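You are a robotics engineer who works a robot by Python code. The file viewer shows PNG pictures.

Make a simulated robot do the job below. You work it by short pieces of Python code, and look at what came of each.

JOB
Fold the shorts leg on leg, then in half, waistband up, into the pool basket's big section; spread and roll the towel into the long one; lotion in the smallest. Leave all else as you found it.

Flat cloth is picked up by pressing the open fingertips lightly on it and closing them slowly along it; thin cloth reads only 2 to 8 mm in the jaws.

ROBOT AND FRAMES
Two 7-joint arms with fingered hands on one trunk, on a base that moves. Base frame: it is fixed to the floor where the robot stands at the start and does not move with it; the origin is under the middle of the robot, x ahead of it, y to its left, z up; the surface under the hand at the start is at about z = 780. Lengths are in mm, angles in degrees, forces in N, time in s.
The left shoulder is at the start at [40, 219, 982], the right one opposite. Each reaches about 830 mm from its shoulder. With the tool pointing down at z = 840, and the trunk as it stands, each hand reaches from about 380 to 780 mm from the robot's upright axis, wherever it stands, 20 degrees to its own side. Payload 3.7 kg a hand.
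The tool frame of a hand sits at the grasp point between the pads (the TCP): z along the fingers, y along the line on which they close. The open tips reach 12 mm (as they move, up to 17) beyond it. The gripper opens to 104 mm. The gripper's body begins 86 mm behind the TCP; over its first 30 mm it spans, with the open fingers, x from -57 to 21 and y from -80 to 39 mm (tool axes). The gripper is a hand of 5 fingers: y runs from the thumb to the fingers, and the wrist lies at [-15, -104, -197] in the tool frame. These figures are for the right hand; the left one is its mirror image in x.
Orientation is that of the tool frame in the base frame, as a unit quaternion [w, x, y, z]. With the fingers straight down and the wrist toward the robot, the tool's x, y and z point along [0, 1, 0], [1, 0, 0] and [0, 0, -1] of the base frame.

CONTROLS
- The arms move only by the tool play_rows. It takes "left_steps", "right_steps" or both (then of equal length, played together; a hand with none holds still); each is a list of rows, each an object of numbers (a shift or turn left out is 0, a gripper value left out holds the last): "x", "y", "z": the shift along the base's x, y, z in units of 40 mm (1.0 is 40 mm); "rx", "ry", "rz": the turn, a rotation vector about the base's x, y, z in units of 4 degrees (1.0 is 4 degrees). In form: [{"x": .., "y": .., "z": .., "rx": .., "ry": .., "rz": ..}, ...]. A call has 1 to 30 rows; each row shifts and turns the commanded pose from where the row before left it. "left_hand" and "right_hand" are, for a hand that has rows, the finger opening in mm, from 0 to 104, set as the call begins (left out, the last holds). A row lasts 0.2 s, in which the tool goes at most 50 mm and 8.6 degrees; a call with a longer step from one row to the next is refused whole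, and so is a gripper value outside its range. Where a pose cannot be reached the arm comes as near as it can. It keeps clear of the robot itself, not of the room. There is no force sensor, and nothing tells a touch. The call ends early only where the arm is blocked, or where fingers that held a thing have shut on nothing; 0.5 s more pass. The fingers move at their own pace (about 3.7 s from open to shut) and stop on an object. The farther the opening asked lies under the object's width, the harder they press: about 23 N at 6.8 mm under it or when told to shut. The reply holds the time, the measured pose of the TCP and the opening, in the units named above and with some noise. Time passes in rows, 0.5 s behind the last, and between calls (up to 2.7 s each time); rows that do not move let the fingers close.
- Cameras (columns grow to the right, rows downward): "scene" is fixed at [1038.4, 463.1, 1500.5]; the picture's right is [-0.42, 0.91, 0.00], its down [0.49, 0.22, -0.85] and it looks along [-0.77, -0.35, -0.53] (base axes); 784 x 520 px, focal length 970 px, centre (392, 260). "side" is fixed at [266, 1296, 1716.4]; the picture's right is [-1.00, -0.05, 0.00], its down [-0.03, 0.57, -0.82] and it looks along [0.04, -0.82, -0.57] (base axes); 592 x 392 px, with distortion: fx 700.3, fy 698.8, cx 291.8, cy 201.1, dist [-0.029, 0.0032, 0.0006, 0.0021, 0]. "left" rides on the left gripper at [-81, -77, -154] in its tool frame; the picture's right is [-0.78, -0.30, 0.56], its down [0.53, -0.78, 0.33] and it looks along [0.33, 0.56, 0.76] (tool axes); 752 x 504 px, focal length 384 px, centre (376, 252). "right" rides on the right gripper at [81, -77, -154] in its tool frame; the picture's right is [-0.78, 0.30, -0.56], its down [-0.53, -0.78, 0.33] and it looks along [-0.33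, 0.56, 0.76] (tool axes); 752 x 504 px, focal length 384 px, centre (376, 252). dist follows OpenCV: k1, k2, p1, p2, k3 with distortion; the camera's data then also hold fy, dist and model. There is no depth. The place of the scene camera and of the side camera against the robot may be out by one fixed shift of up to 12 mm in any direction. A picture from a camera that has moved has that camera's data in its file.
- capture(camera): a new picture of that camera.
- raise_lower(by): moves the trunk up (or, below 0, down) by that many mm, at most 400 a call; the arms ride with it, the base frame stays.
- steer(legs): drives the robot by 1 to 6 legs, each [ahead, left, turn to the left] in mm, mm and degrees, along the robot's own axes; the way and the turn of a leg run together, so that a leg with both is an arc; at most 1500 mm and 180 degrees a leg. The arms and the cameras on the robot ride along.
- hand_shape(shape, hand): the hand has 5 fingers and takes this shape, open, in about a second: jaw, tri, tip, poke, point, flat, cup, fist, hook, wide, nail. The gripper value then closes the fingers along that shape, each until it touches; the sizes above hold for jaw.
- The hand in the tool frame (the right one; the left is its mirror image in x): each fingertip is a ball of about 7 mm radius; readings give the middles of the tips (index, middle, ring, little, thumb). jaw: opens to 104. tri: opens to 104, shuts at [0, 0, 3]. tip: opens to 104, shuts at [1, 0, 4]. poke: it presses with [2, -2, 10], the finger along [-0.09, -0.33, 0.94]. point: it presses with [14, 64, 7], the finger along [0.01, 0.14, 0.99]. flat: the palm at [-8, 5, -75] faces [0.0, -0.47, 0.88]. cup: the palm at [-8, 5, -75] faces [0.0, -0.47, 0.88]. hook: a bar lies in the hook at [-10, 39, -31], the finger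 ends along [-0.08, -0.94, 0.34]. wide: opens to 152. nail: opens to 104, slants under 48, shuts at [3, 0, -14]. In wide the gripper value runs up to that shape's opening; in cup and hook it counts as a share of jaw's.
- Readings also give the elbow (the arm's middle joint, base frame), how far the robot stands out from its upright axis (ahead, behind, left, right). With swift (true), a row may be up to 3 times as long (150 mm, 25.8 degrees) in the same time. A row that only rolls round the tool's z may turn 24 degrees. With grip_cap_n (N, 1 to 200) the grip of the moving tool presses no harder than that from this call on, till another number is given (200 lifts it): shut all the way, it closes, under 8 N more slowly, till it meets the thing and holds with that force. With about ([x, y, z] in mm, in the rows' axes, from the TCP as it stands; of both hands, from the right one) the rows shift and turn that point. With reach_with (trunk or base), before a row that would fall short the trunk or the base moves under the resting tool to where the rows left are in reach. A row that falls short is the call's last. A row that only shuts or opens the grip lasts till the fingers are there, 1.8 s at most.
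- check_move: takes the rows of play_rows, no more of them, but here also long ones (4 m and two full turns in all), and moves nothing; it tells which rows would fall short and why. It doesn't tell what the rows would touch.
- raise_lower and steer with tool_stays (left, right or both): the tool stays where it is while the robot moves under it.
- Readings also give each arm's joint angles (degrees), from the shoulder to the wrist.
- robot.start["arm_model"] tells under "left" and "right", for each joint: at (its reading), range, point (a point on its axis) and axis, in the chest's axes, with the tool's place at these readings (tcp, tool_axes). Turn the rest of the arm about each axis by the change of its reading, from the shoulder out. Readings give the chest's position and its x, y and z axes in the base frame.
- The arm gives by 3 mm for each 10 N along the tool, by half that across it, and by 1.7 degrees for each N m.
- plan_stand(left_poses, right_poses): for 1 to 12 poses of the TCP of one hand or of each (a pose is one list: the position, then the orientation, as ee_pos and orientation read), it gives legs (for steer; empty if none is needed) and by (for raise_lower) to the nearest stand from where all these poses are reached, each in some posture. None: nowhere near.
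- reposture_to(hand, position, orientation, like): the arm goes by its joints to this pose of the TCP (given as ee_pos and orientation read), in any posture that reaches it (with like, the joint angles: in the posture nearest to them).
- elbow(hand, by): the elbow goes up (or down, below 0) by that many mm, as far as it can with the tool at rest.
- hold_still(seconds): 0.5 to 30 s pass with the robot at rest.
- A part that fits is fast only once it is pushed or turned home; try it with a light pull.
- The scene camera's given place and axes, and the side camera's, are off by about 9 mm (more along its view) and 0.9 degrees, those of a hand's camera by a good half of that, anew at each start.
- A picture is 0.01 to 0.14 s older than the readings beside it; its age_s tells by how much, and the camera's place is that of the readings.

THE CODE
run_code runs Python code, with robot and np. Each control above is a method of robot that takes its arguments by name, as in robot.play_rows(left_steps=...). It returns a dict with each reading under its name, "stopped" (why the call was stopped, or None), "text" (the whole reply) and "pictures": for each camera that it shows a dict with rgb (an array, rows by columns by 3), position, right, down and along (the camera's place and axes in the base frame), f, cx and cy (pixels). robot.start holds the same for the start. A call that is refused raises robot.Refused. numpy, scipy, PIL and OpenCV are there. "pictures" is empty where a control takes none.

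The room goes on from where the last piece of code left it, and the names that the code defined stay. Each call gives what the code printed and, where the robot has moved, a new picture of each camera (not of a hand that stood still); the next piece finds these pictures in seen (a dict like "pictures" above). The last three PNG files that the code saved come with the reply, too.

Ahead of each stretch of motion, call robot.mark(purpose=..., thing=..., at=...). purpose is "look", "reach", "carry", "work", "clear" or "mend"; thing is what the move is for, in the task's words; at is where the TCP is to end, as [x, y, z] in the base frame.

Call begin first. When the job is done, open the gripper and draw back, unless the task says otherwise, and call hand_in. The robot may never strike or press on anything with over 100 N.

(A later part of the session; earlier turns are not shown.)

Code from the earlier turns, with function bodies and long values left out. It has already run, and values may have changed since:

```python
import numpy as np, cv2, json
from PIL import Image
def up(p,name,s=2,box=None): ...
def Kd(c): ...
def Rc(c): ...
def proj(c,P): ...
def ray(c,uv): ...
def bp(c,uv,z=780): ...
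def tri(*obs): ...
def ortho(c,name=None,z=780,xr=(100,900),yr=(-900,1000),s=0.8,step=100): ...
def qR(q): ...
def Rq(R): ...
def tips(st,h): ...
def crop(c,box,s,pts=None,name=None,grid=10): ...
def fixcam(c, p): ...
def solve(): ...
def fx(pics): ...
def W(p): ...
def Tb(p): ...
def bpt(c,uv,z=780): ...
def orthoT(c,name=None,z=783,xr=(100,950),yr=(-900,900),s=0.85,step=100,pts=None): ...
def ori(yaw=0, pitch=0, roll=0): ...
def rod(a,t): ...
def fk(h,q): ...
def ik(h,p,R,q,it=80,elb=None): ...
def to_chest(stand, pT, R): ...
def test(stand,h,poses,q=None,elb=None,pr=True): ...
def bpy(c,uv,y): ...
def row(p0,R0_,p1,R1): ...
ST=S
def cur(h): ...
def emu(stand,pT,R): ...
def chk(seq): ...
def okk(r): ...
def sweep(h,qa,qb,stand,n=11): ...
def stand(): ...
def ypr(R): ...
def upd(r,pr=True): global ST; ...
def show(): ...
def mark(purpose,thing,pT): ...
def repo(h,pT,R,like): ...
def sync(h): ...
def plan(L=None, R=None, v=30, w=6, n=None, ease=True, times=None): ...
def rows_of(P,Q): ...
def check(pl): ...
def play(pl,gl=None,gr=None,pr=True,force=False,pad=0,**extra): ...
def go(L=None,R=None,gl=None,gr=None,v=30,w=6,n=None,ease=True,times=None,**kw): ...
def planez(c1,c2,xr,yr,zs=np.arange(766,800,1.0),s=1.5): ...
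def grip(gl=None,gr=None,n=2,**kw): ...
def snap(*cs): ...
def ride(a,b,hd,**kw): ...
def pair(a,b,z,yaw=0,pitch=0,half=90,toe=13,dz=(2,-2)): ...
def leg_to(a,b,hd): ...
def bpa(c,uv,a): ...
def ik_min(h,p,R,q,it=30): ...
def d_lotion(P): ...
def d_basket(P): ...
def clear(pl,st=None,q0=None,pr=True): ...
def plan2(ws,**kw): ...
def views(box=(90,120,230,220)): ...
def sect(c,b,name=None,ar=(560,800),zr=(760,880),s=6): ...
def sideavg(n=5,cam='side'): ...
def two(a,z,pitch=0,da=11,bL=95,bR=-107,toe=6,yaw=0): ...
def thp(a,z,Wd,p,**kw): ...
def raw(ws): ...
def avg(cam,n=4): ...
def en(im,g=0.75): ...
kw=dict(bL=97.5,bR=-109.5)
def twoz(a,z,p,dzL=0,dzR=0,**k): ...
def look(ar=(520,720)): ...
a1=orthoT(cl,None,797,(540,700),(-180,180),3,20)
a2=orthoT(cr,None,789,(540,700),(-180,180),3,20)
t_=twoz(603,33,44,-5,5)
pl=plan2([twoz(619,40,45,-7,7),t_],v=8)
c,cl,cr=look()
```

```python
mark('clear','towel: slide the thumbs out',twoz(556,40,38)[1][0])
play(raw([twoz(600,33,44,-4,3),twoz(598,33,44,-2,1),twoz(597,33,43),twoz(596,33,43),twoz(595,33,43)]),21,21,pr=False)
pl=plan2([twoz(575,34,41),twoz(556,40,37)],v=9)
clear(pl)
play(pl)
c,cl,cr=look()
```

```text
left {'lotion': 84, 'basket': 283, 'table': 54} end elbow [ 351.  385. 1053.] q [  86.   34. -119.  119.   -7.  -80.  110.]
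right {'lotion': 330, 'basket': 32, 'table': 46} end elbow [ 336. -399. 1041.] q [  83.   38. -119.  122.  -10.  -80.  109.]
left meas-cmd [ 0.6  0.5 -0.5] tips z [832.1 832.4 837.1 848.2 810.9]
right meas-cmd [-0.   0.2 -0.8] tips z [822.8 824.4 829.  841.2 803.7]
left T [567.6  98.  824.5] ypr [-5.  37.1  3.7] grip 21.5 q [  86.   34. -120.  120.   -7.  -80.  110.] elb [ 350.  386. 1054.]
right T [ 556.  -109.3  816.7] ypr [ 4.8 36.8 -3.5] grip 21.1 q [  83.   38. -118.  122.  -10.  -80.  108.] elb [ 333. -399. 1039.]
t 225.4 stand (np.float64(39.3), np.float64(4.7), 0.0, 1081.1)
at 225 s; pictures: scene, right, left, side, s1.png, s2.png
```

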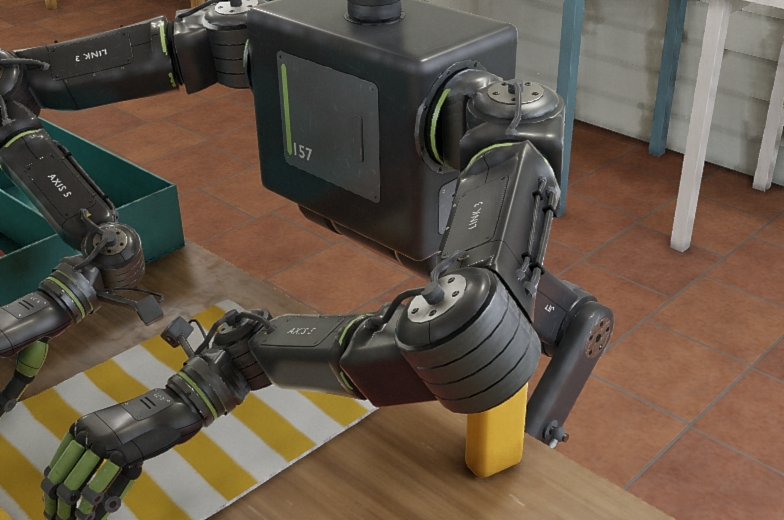

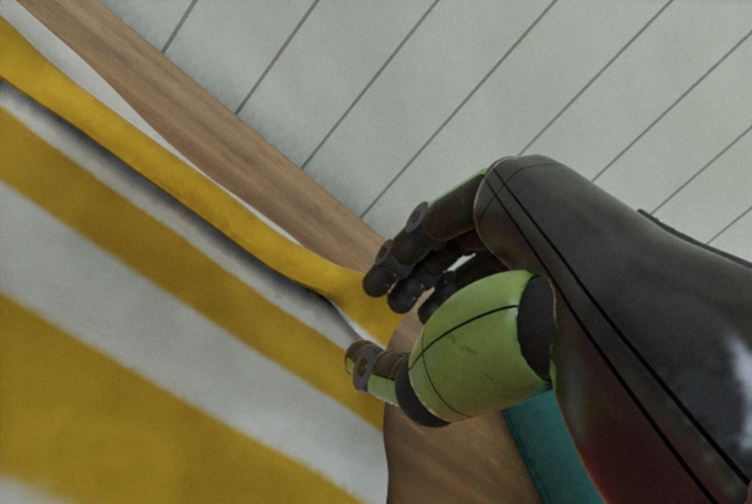

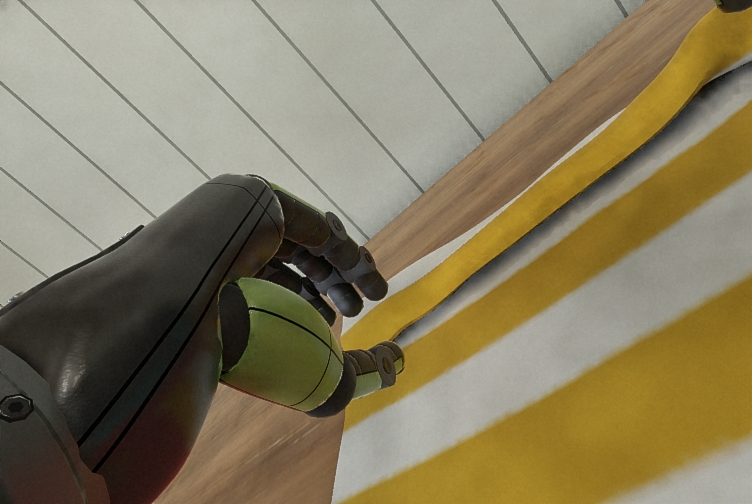

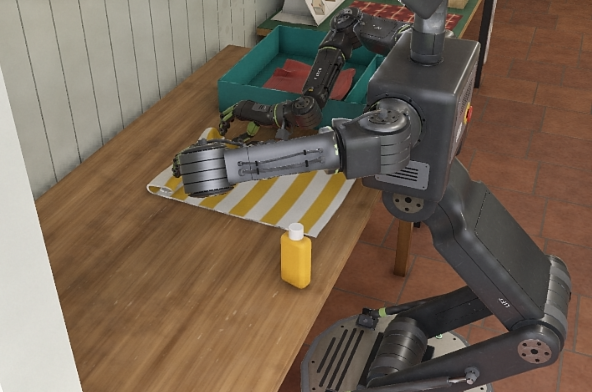

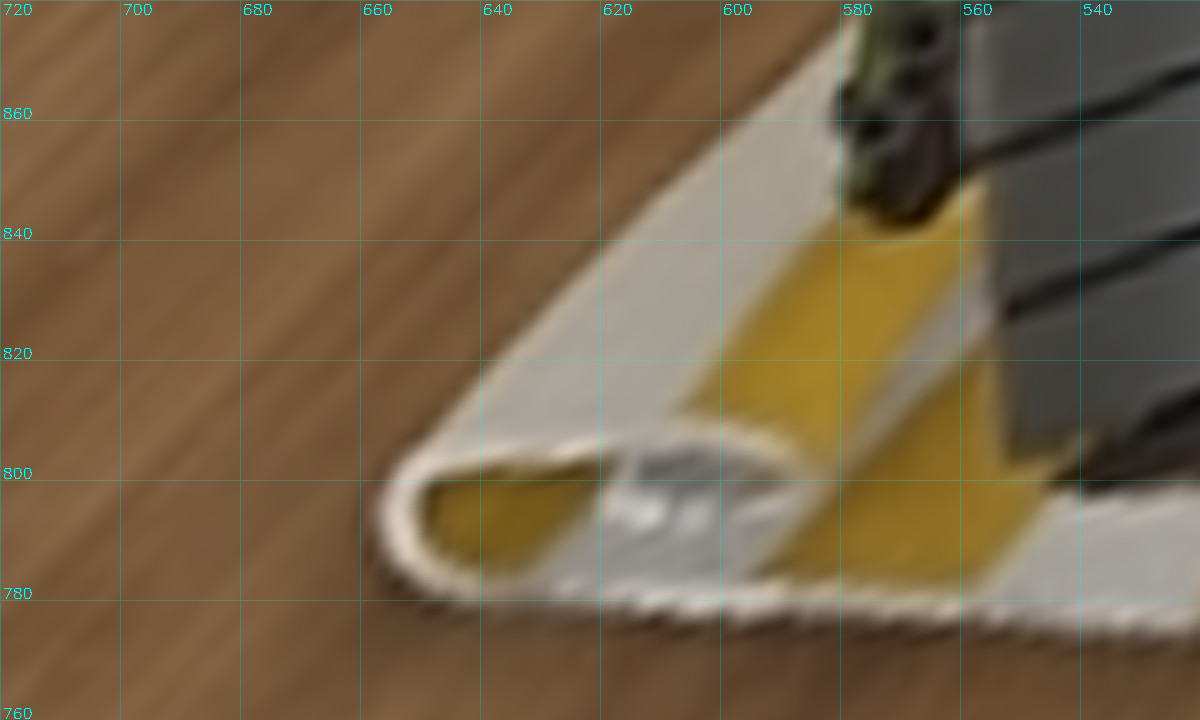

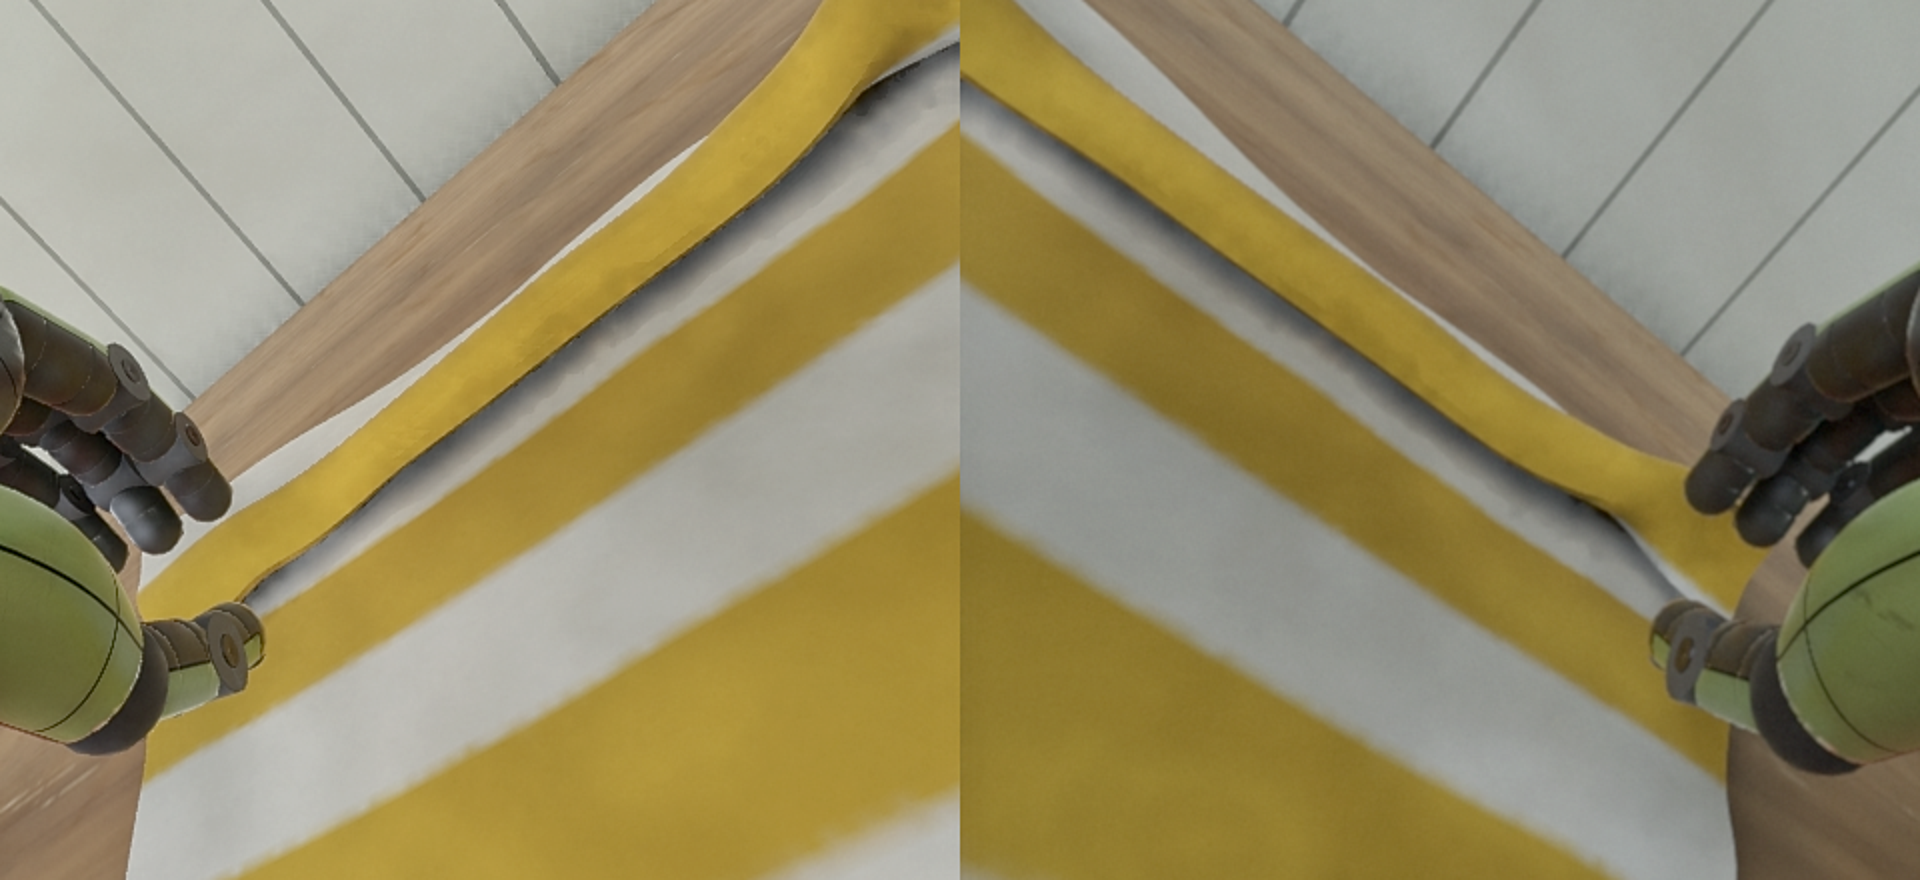

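```python
P=snap('scene','side')
for uv in [(680,247),(657,153),(557,213),(760,190),(104,17),(398,365)]:
    print(uv,Tb(bpt(P['scene'],uv,0)).round(0))
for uv in [(480,86),(402,275),(590,380),(590,200),(590,100)]:
    print('side',uv,Tb(bpt(P['side'],uv,0)).round(0))
print([ (j['range']) for j in robot.start['arm_model']['right']['joints']] if 'joints' in robot.start['arm_model']['right'] else robot.start['arm_model']['right'])
print({k:v for k,v in ST.items() if 'stand' in k or 'out' in k or 'base' in k})
```

```text
(680, 247) [-1344.  -864.     0.]
(657, 153) [-1708. -1413.     0.]
(557, 213) [-1139. -1211.     0.]
(760, 190) [-1822. -1029.     0.]
(104, 17) [ -295. -3981.     0.]
(398, 365) [-334. -739.    0.]
side (480, 86) [  960. -2264.     0.]
side (402, 275) [ 395. -604.    0.]
side (590, 380) [-332. -564.    0.]
side (590, 200) [   53. -1550.     0.]
side (590, 100) [  422. -2502.     0.]
{'at': [113.22, 6.71, -80.66, 99.63, -101.96, 99.78, -89.36], 'range': [[-66.0, 170.0], [-23.0, 147.0], [-147.0, 147.0], [2.0, 144.0], [-164.0, 164.0], [-115.0, 115.0], [-172.0, 172.0]], 'point': [[40.0, -152.4, 0.3], [40.0, -220.9, 0.2], [126.9, -232.1, 37.4], [330.4, -238.6, 128.2], [338.1, -145.3, 148.6], [315.9, 50.9, 174.1], [348.7, 50.8, 130.0]], 'axis': [[0.0, -1.0, -0.0018], [0.3942, 0.0017, -0.919], [0.9127, -0.1176, 0.3913], [-0.4064, -0.1628, 0.8991], [-0.1113, 0.9855, 0.1282], [-0.803, -0.0132, -0.5958], [0.5959, -0.0007, -0.8031]], 'slides': [False, False, False, False, False, False, False], 'tcp': [418.9, 65.6, -23.9], 'tool_axes': [[-0.0012, 1.0, -0.0018], [1.0, 0.0012, -0.0074], [-0.0074, -0.0018, -1.0]]}
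{"left joints allow a turn about the tool's z of": [340.0, -80.0], "right joints allow a turn about the tool's z of": [60.0, -340.0], 'stands out': [560.0, 390.0, 460.0, 480.0]}
at 225 s; pictures: none, as the robot has not moved
```

```python
for a in (505,470,430,400):
    pl=plan2([two(a,36,40)],v=30)
    print(a,check(pl)); clear(pl)
for p in (-20,-35,-45):
    pl=plan2([two(600,60,10),two(620,35,p)],v=30)
    print(p,check(pl)); clear(pl)
```

```text
505 (True, 'every row is in reach')
left {'lotion': 61, 'basket': 281, 'table': 67} end elbow [ 350.  382. 1035.] q [  82.   33. -122.  127.  -14.  -92.  111.]
right {'lotion': 306, 'basket': 32, 'table': 60} end elbow [ 332. -399. 1018.] q [  78.   38. -121.  129.  -19.  -91.  109.]
470 (True, 'every row is in reach')
left {'lotion': 46, 'basket': 281, 'table': 67} end elbow [ 349.  379. 1025.] q [  80.   33. -124.  133.  -17.  -99.  111.]
right {'lotion': 295, 'basket': 28, 'table': 60} end elbow [ 330. -398. 1008.] q [  76.   38. -123.  135.  -22.  -98.  108.]
430 (True, 'every row is in reach')
left {'lotion': 31, 'basket': 281, 'table': 67} end elbow [ 350.  371. 1009.] q [  77.   31. -126.  138.  -20. -108.  110.]
right {'lotion': 287, 'basket': 22, 'table': 60} end elbow [ 329. -391.  991.] q [  73.   36. -126.  140.  -27. -106.  107.]
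400 (True, 'every row is in reach')
left {'lotion': 21, 'basket': 281, 'table': 67} end elbow [352. 360. 994.] q [  74.   29. -129.  142.  -24. -115.  109.]
right {'lotion': 284, 'basket': 15, 'table': 60} end elbow [ 329. -382.  976.] q [  70.   34. -128.  143.  -31. -113.  105.]
-20 (True, 'every row is in reach')
left {'lotion': 89, 'basket': 283, 'table': 82} end elbow [ 385.  307. 1106.] q [  96.   19. -110.   66.   92.  -62.   43.]
right {'lotion': 330, 'basket': 47, 'table': 75} end elbow [ 378. -322. 1102.] q [  95.   23. -109.   71.   90.  -61.   44.]
-35 (True, 'every row is in reach')
left {'lotion': 89, 'basket': 283, 'table': 82} end elbow [ 397.  243. 1081.] q [  91.    7. -106.   37.  105.  -78.   23.]
right {'lotion': 330, 'basket': 47, 'table': 75} end elbow [ 393. -267. 1081.] q [  91.   13. -106.   46.  104.  -76.   26.]
-45 (False, 'left hand would fall short: row 18 (row 18: the arm is stretched; short by 3.0 mm and 3.0 degrees; no clear posture reaches the last pose from here; it does with the base 100.0 mm ahead and 0.0 to the left; it does with the tool turned by [5.0, -26.0, -13.0] degrees about the base axes; with reach_with the robot looks for a place from which the rows are in reach)')
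left {'lotion': 89, 'basket': 283, 'table': 82} end elbow [ 392.  169. 1058.] q [  87.   -6. -105.    7.  111.  -92.    8.]
right {'lotion': 330, 'basket': 47, 'table': 75} end elbow [ 395. -190. 1056.] q [  86.   -1. -105.   14.  109.  -90.   10.]
at 225 s; pictures: scene, side
```

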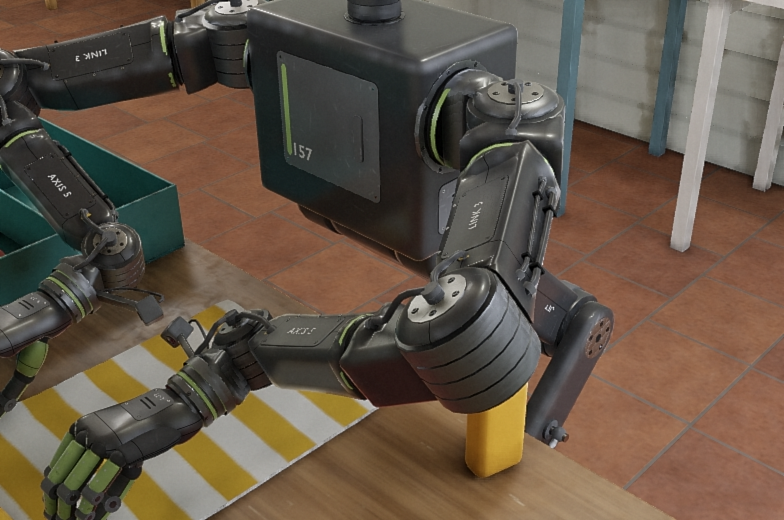

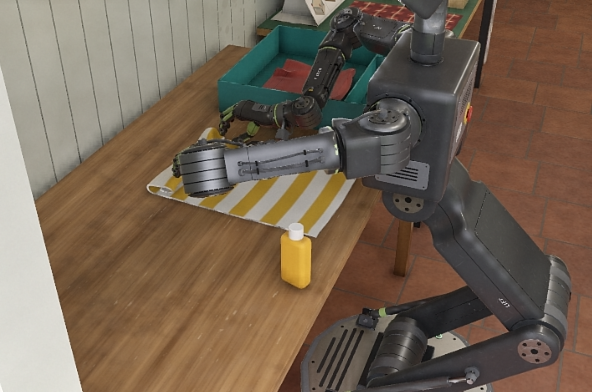

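```python
kw=dict(bL=95,bR=-107)
hv=thp(597,58,54,-11)
mark('reach','towel: pinch the core for the third turn',thp(597,22,54,-11)[1][0])
pl=plan2([two(575,66,22),two(612,68,0),hv],v=16,w=6)
clear(pl)
play(pl,54,54)
c=sideavg(); sect(c,143,'s1.png',ar=(520,720))
cl,cr=avg('left'),avg('right')
a1=orthoT(cl,None,785+17,(520,700),(-180,180),3,20)
a2=orthoT(cr,None,777.5+17,(520,700),(-180,180),3,20)
Image.fromarray(np.vstack([a1,a2])).save('s3.png')
print(Tb(cl['position']),Tb(cr['position']))
```

```text
left {'lotion': 89, 'basket': 283, 'table': 82} end elbow [ 378.  323. 1120.] q [  99.   22. -110.   74.   83.  -57.   51.]
right {'lotion': 330, 'basket': 47, 'table': 75} end elbow [ 371. -338. 1114.] q [  98.   26. -110.   78.   80.  -57.   53.]
left meas-cmd [-0.2 -0.2 -0.4] tips z [829.3 828.7 832.1 843.8 844.4]
right meas-cmd [-0.6  0.2 -1.7] tips z [821.2 820.8 822.5 835.4 835.1]
left T [642.7  94.8 839.9] ypr [ -6.1 -11.   -1.2] grip 52.5 q [  99.   23. -110.   75.   82.  -58.   52.] elb [ 377.  327. 1120.]
right T [ 631.3 -106.8  831.1] ypr [  5.9 -10.9   1.2] grip 52.9 q [  98.   26. -110.   79.   80.  -57.   53.] elb [ 368. -339. 1116.]
t 228.3 stand (np.float64(39.3), np.float64(4.7), 0.0, 1081.4)
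[ 587.89876106   22.7980621  1009.84088766] [580.05756683 -38.91430282 991.25373085]
at 228 s; pictures: scene, right, left, side, s1.png, s3.png
```

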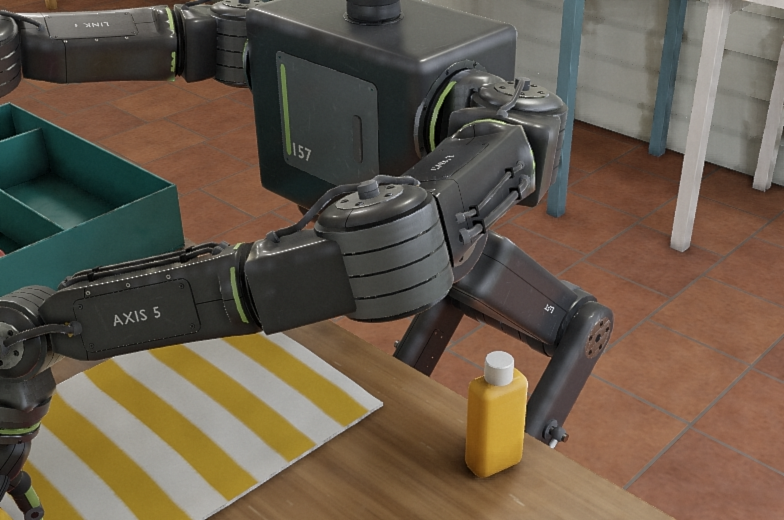

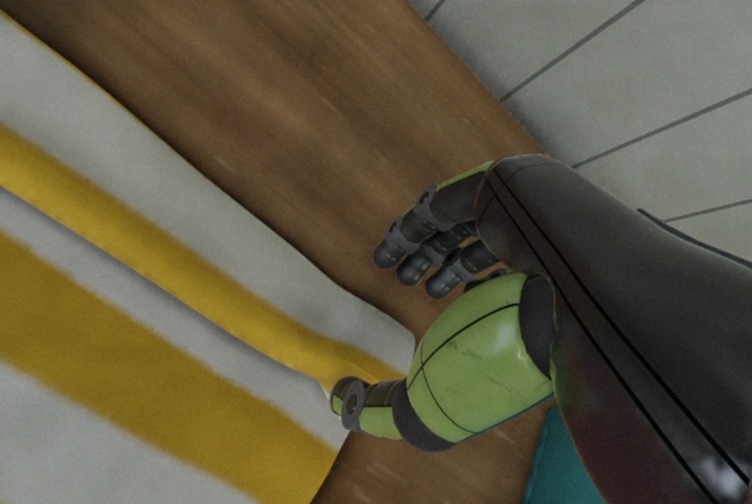

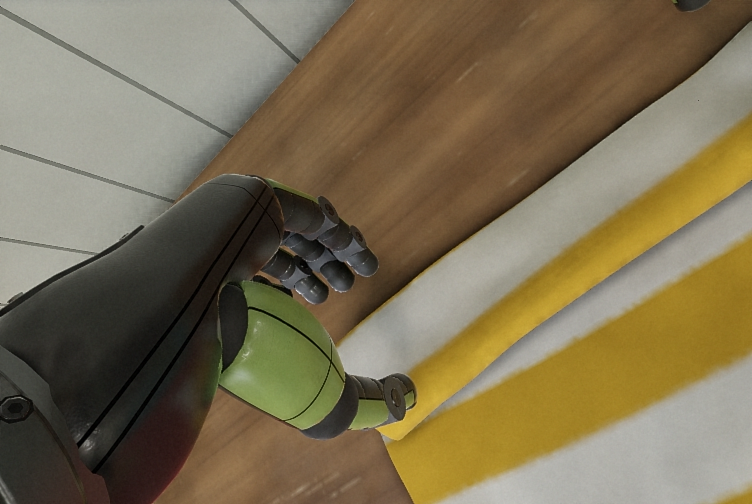

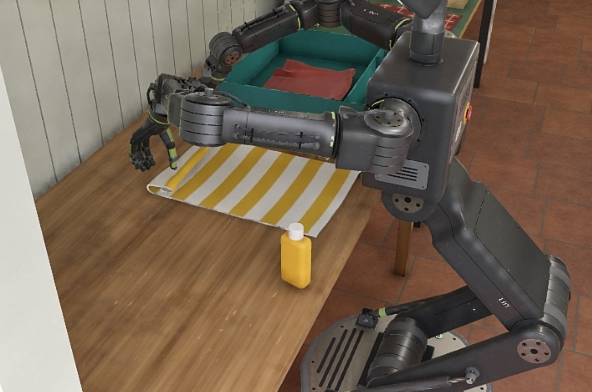

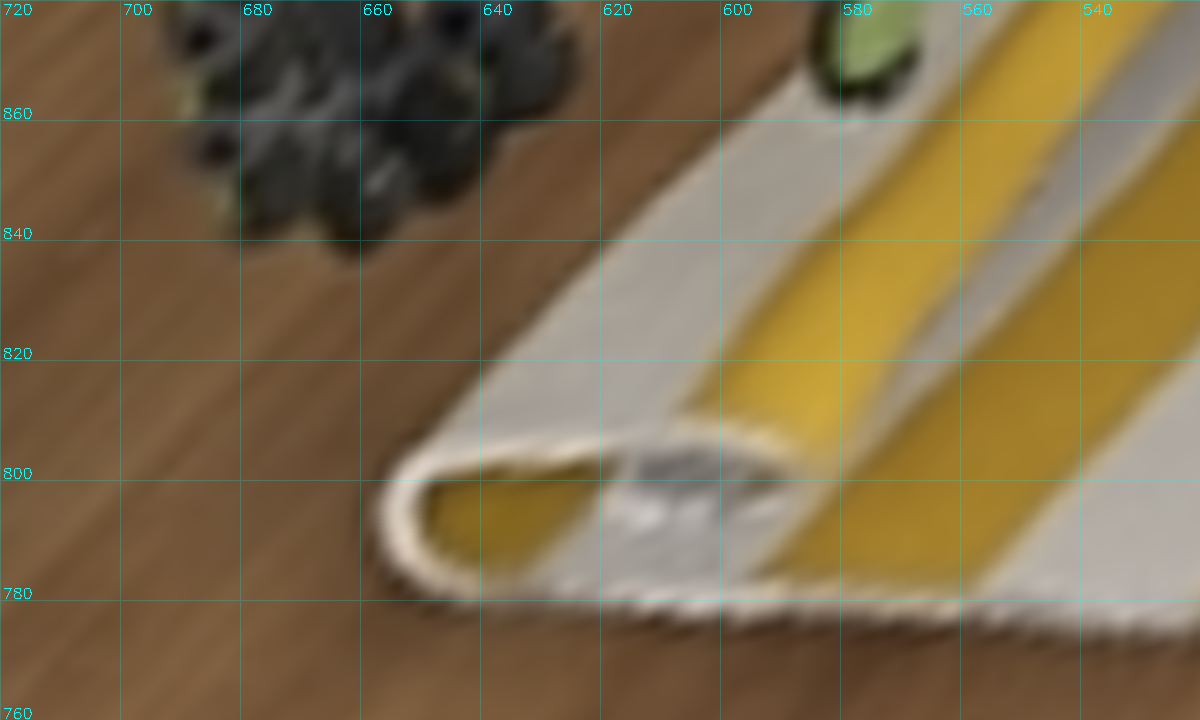

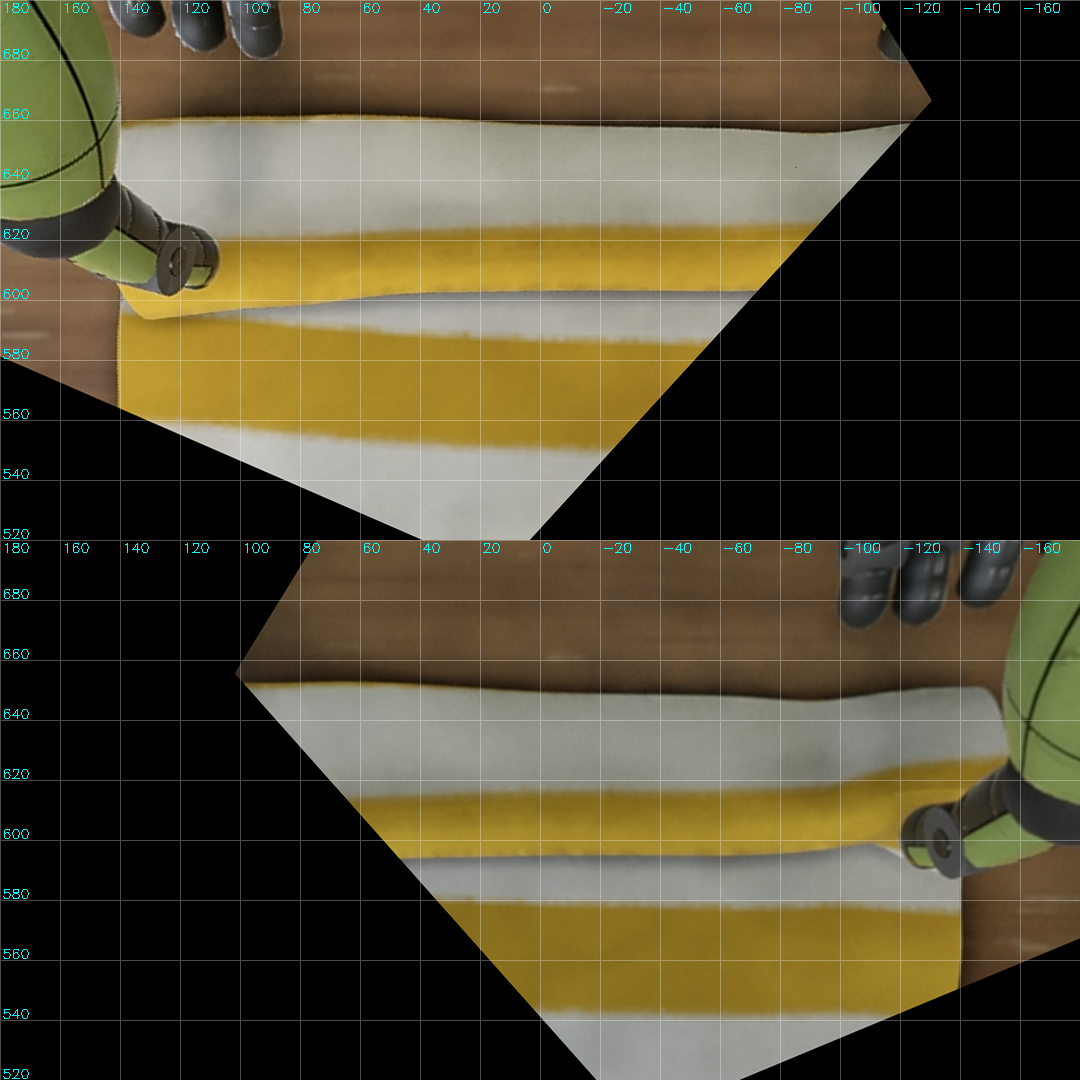

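```python
def th2(aL,aR,z,Wd,p,zR=None):
    return thp(aL,z,Wd,p,**kw)[0],thp(aR,z if zR is None else zR,Wd,p,**kw)[1]
mark('reach','towel: grip the core',th2(579,582,18,64,-6.5)[1][0])
play(plan2([th2(581,583,42,64,-8),th2(579,582,18,64,-6.5)],v=10),64,64,pr=False)
Ws=[58.4,52.8,47.2,41.6,36,30.4,28,28,28]
aR=[585,588,590,591,591,591,590,589,588]
aL=[580,581,582,583,583,583,583,582,582]
ps=[-6.2,-4.6,-1.4,4,11.2,19.4,27.4,33,35]
ws=[th2(l,r,18,w_,p) for l,r,w_,p in zip(aL,aR,Ws,ps)]
mark('work','towel: roll it toward me',ws[-1][1][0])
play(raw(ws),28,28)
c,cl,cr=look((500,700))
```

```text
left meas-cmd [-0.5  0.  -0.2] tips z [823.7 825.5 825.1 838.1 807.7]
right meas-cmd [ 0.   0.8 -2. ] tips z [813.1 813.4 815.  827.4 798.5]
left T [608.   95.  818.6] ypr [-4.9 34.9  3.4] grip 16.6 q [  87.   32. -118.  111.   -2.  -72.  109.] elb [ 356.  376. 1057.]
right T [ 603.6 -106.2  809.3] ypr [ 4.9 35.  -3.3] grip 13.3 q [  84.   36. -116.  112.   -6.  -71.  108.] elb [ 343. -388. 1045.]
t 232.2 stand (np.float64(39.3), np.float64(4.7), 0.0, 1081.3)
at 232 s; pictures: scene, right, left, side, s1.png, s2.png
```

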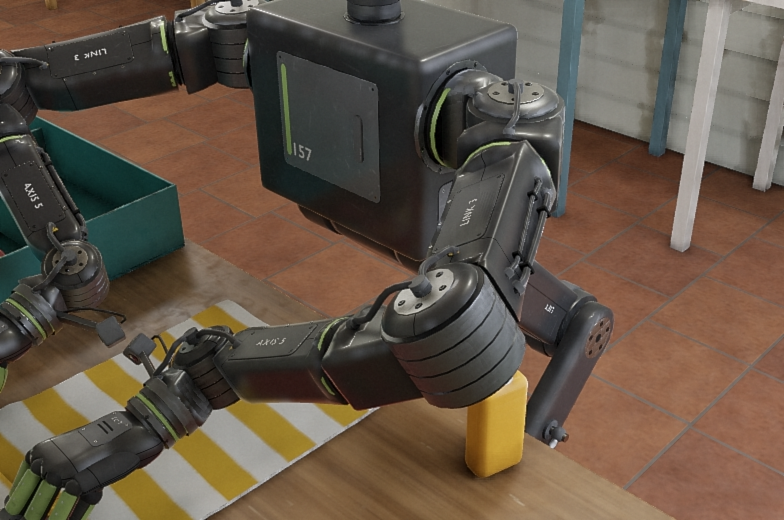

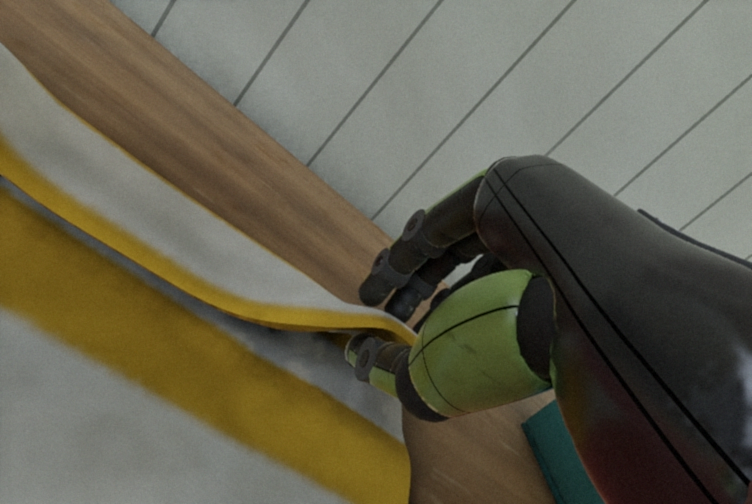

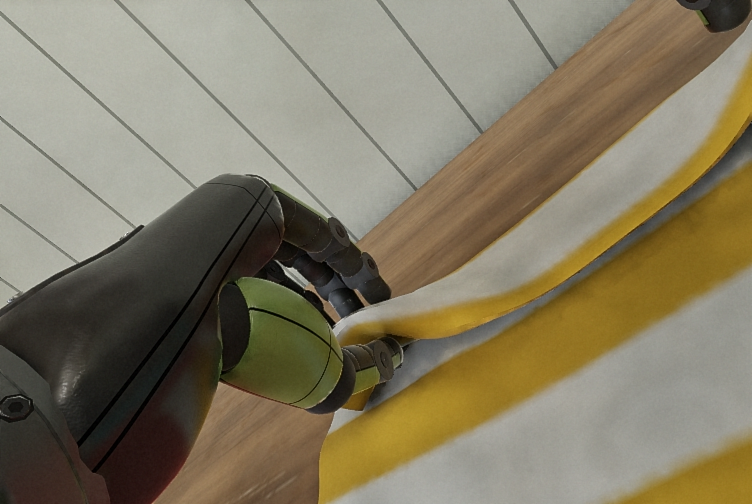

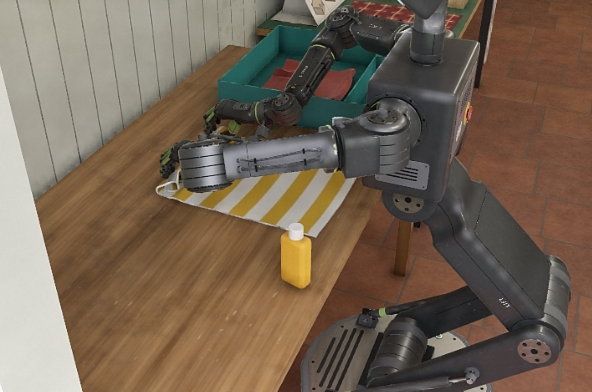

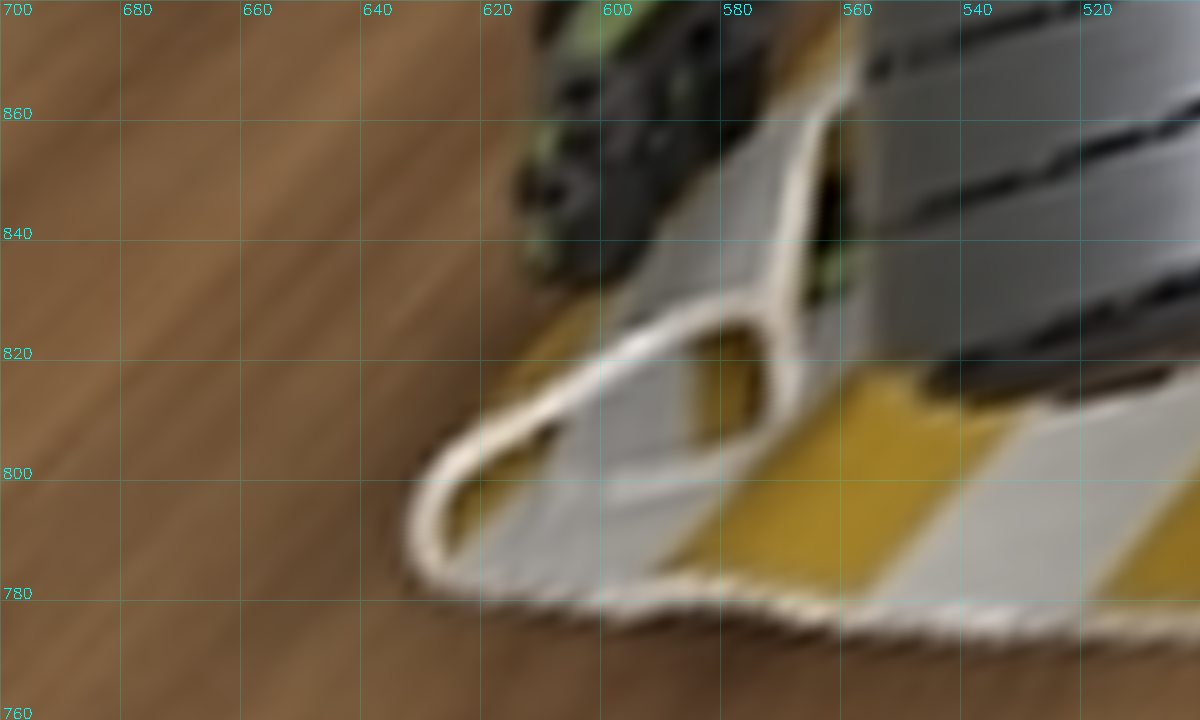

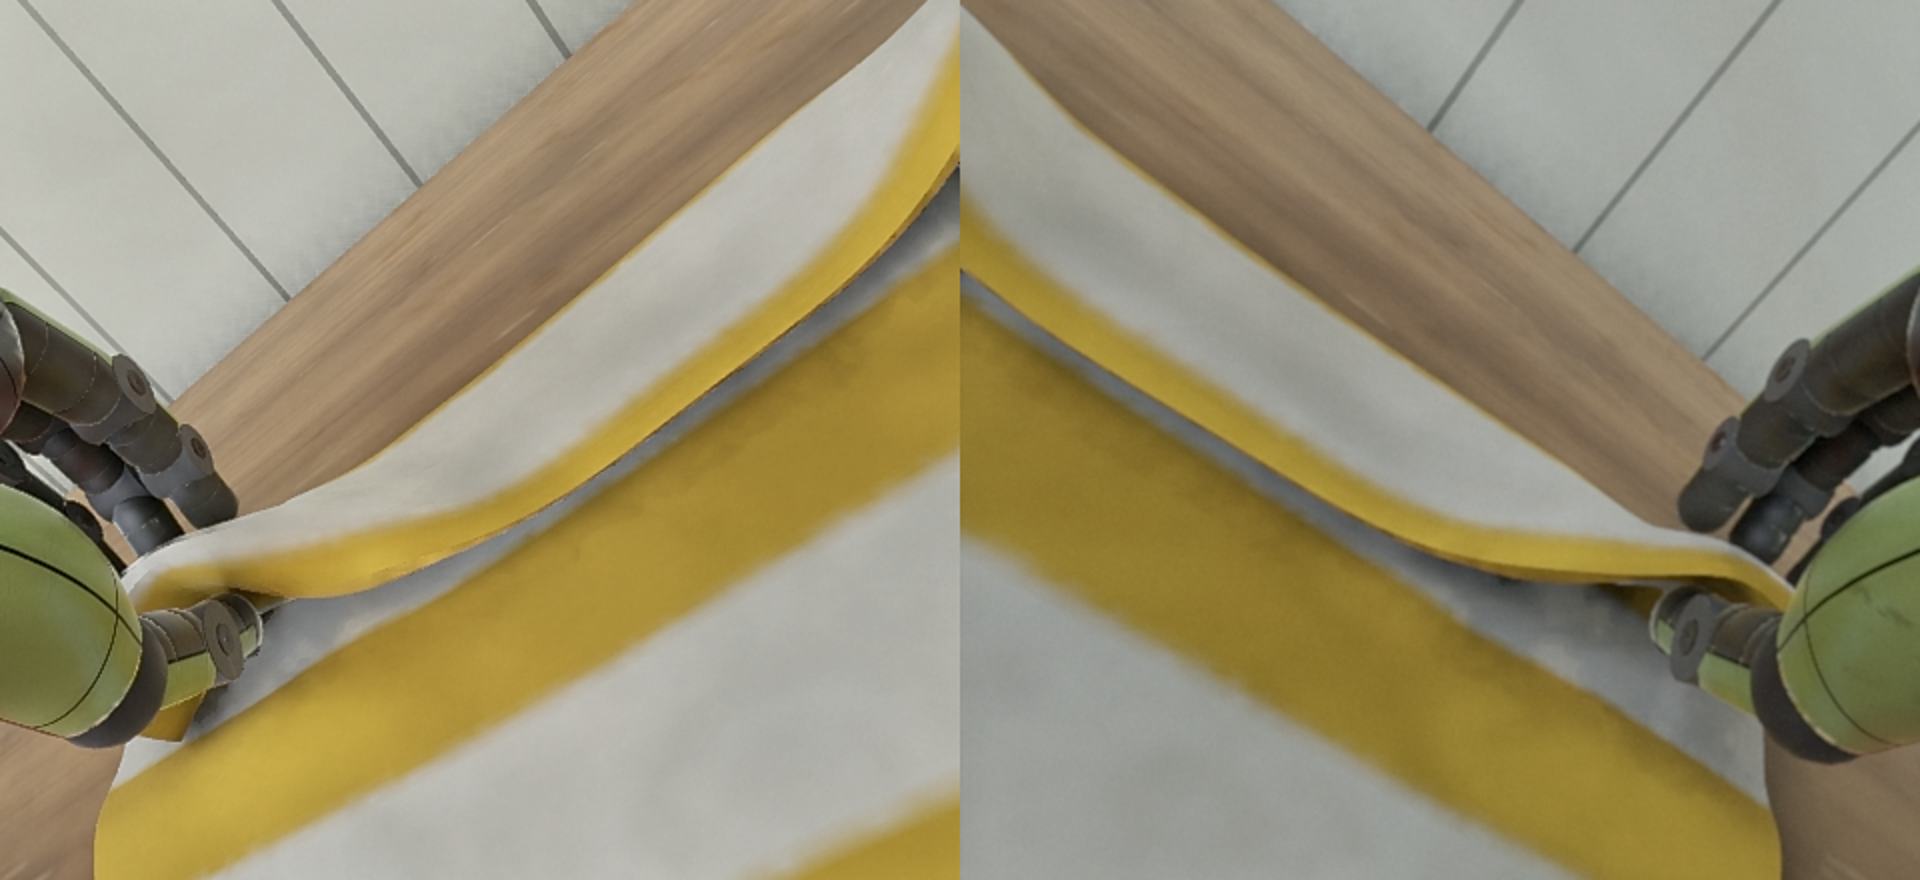

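```python
def fgp(a,z,Wd,p,**k):
    d=Wd+15.5;c_,s_=np.cos(np.radians(p)),np.sin(np.radians(p))
    return two(a-d/2*c_-4*s_,z-d/2*s_+4*c_,p,**k)
def fg2(aL,aR,zL,zR,Wd,p): return fgp(aL,zL,Wd,p,**kw)[0],fgp(aR,zR,Wd,p,**kw)[1]
print(Tb(tips(ST,'left')).round(0),Tb(tips(ST,'right')).round(0))
e=fg2(548,552,32,33,27,18)
mark('work','towel: roll it on with the fingertips',e[1][0])
pl=plan2([fg2(598,604,38,39,27,29),fg2(575,580,33,34,27,21),e],v=10)
play(pl,27,27)
c,cl,cr=look((500,700))
```

```text
[[620.  89. 824.]
 [622. 105. 826.]
 [618. 122. 825.]
 [614. 136. 838.]
 [596.  97. 808.]] [[ 615.  -99.  813.]
 [ 616. -116.  813.]
 [ 612. -133.  815.]
 [ 608. -148.  827.]
 [ 593. -107.  798.]]
left meas-cmd [ 0.1 -0.2 -0.8] tips z [815.3 816.4 820.5 833.8 803.3]
right meas-cmd [ 0.1 -0.6 -1.4] tips z [808.8 810.3 813.3 825.7 797.5]
left T [537.6  94.8 813.4] ypr [-5.8 18.2  2. ] grip 25.9 q [  92.   35. -116.  122.   19.  -73.  103.] elb [ 349.  391. 1082.]
right T [ 530.6 -107.6  806.3] ypr [ 5.7 17.9 -1.7] grip 27.8 q [  90.   39. -115.  123.   17.  -72.  101.] elb [ 334. -404. 1071.]
t 235.2 stand (np.float64(39.3), np.float64(4.7), 0.0, 1080.8)
at 235 s; pictures: scene, right, left, side, s1.png, s2.png
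```

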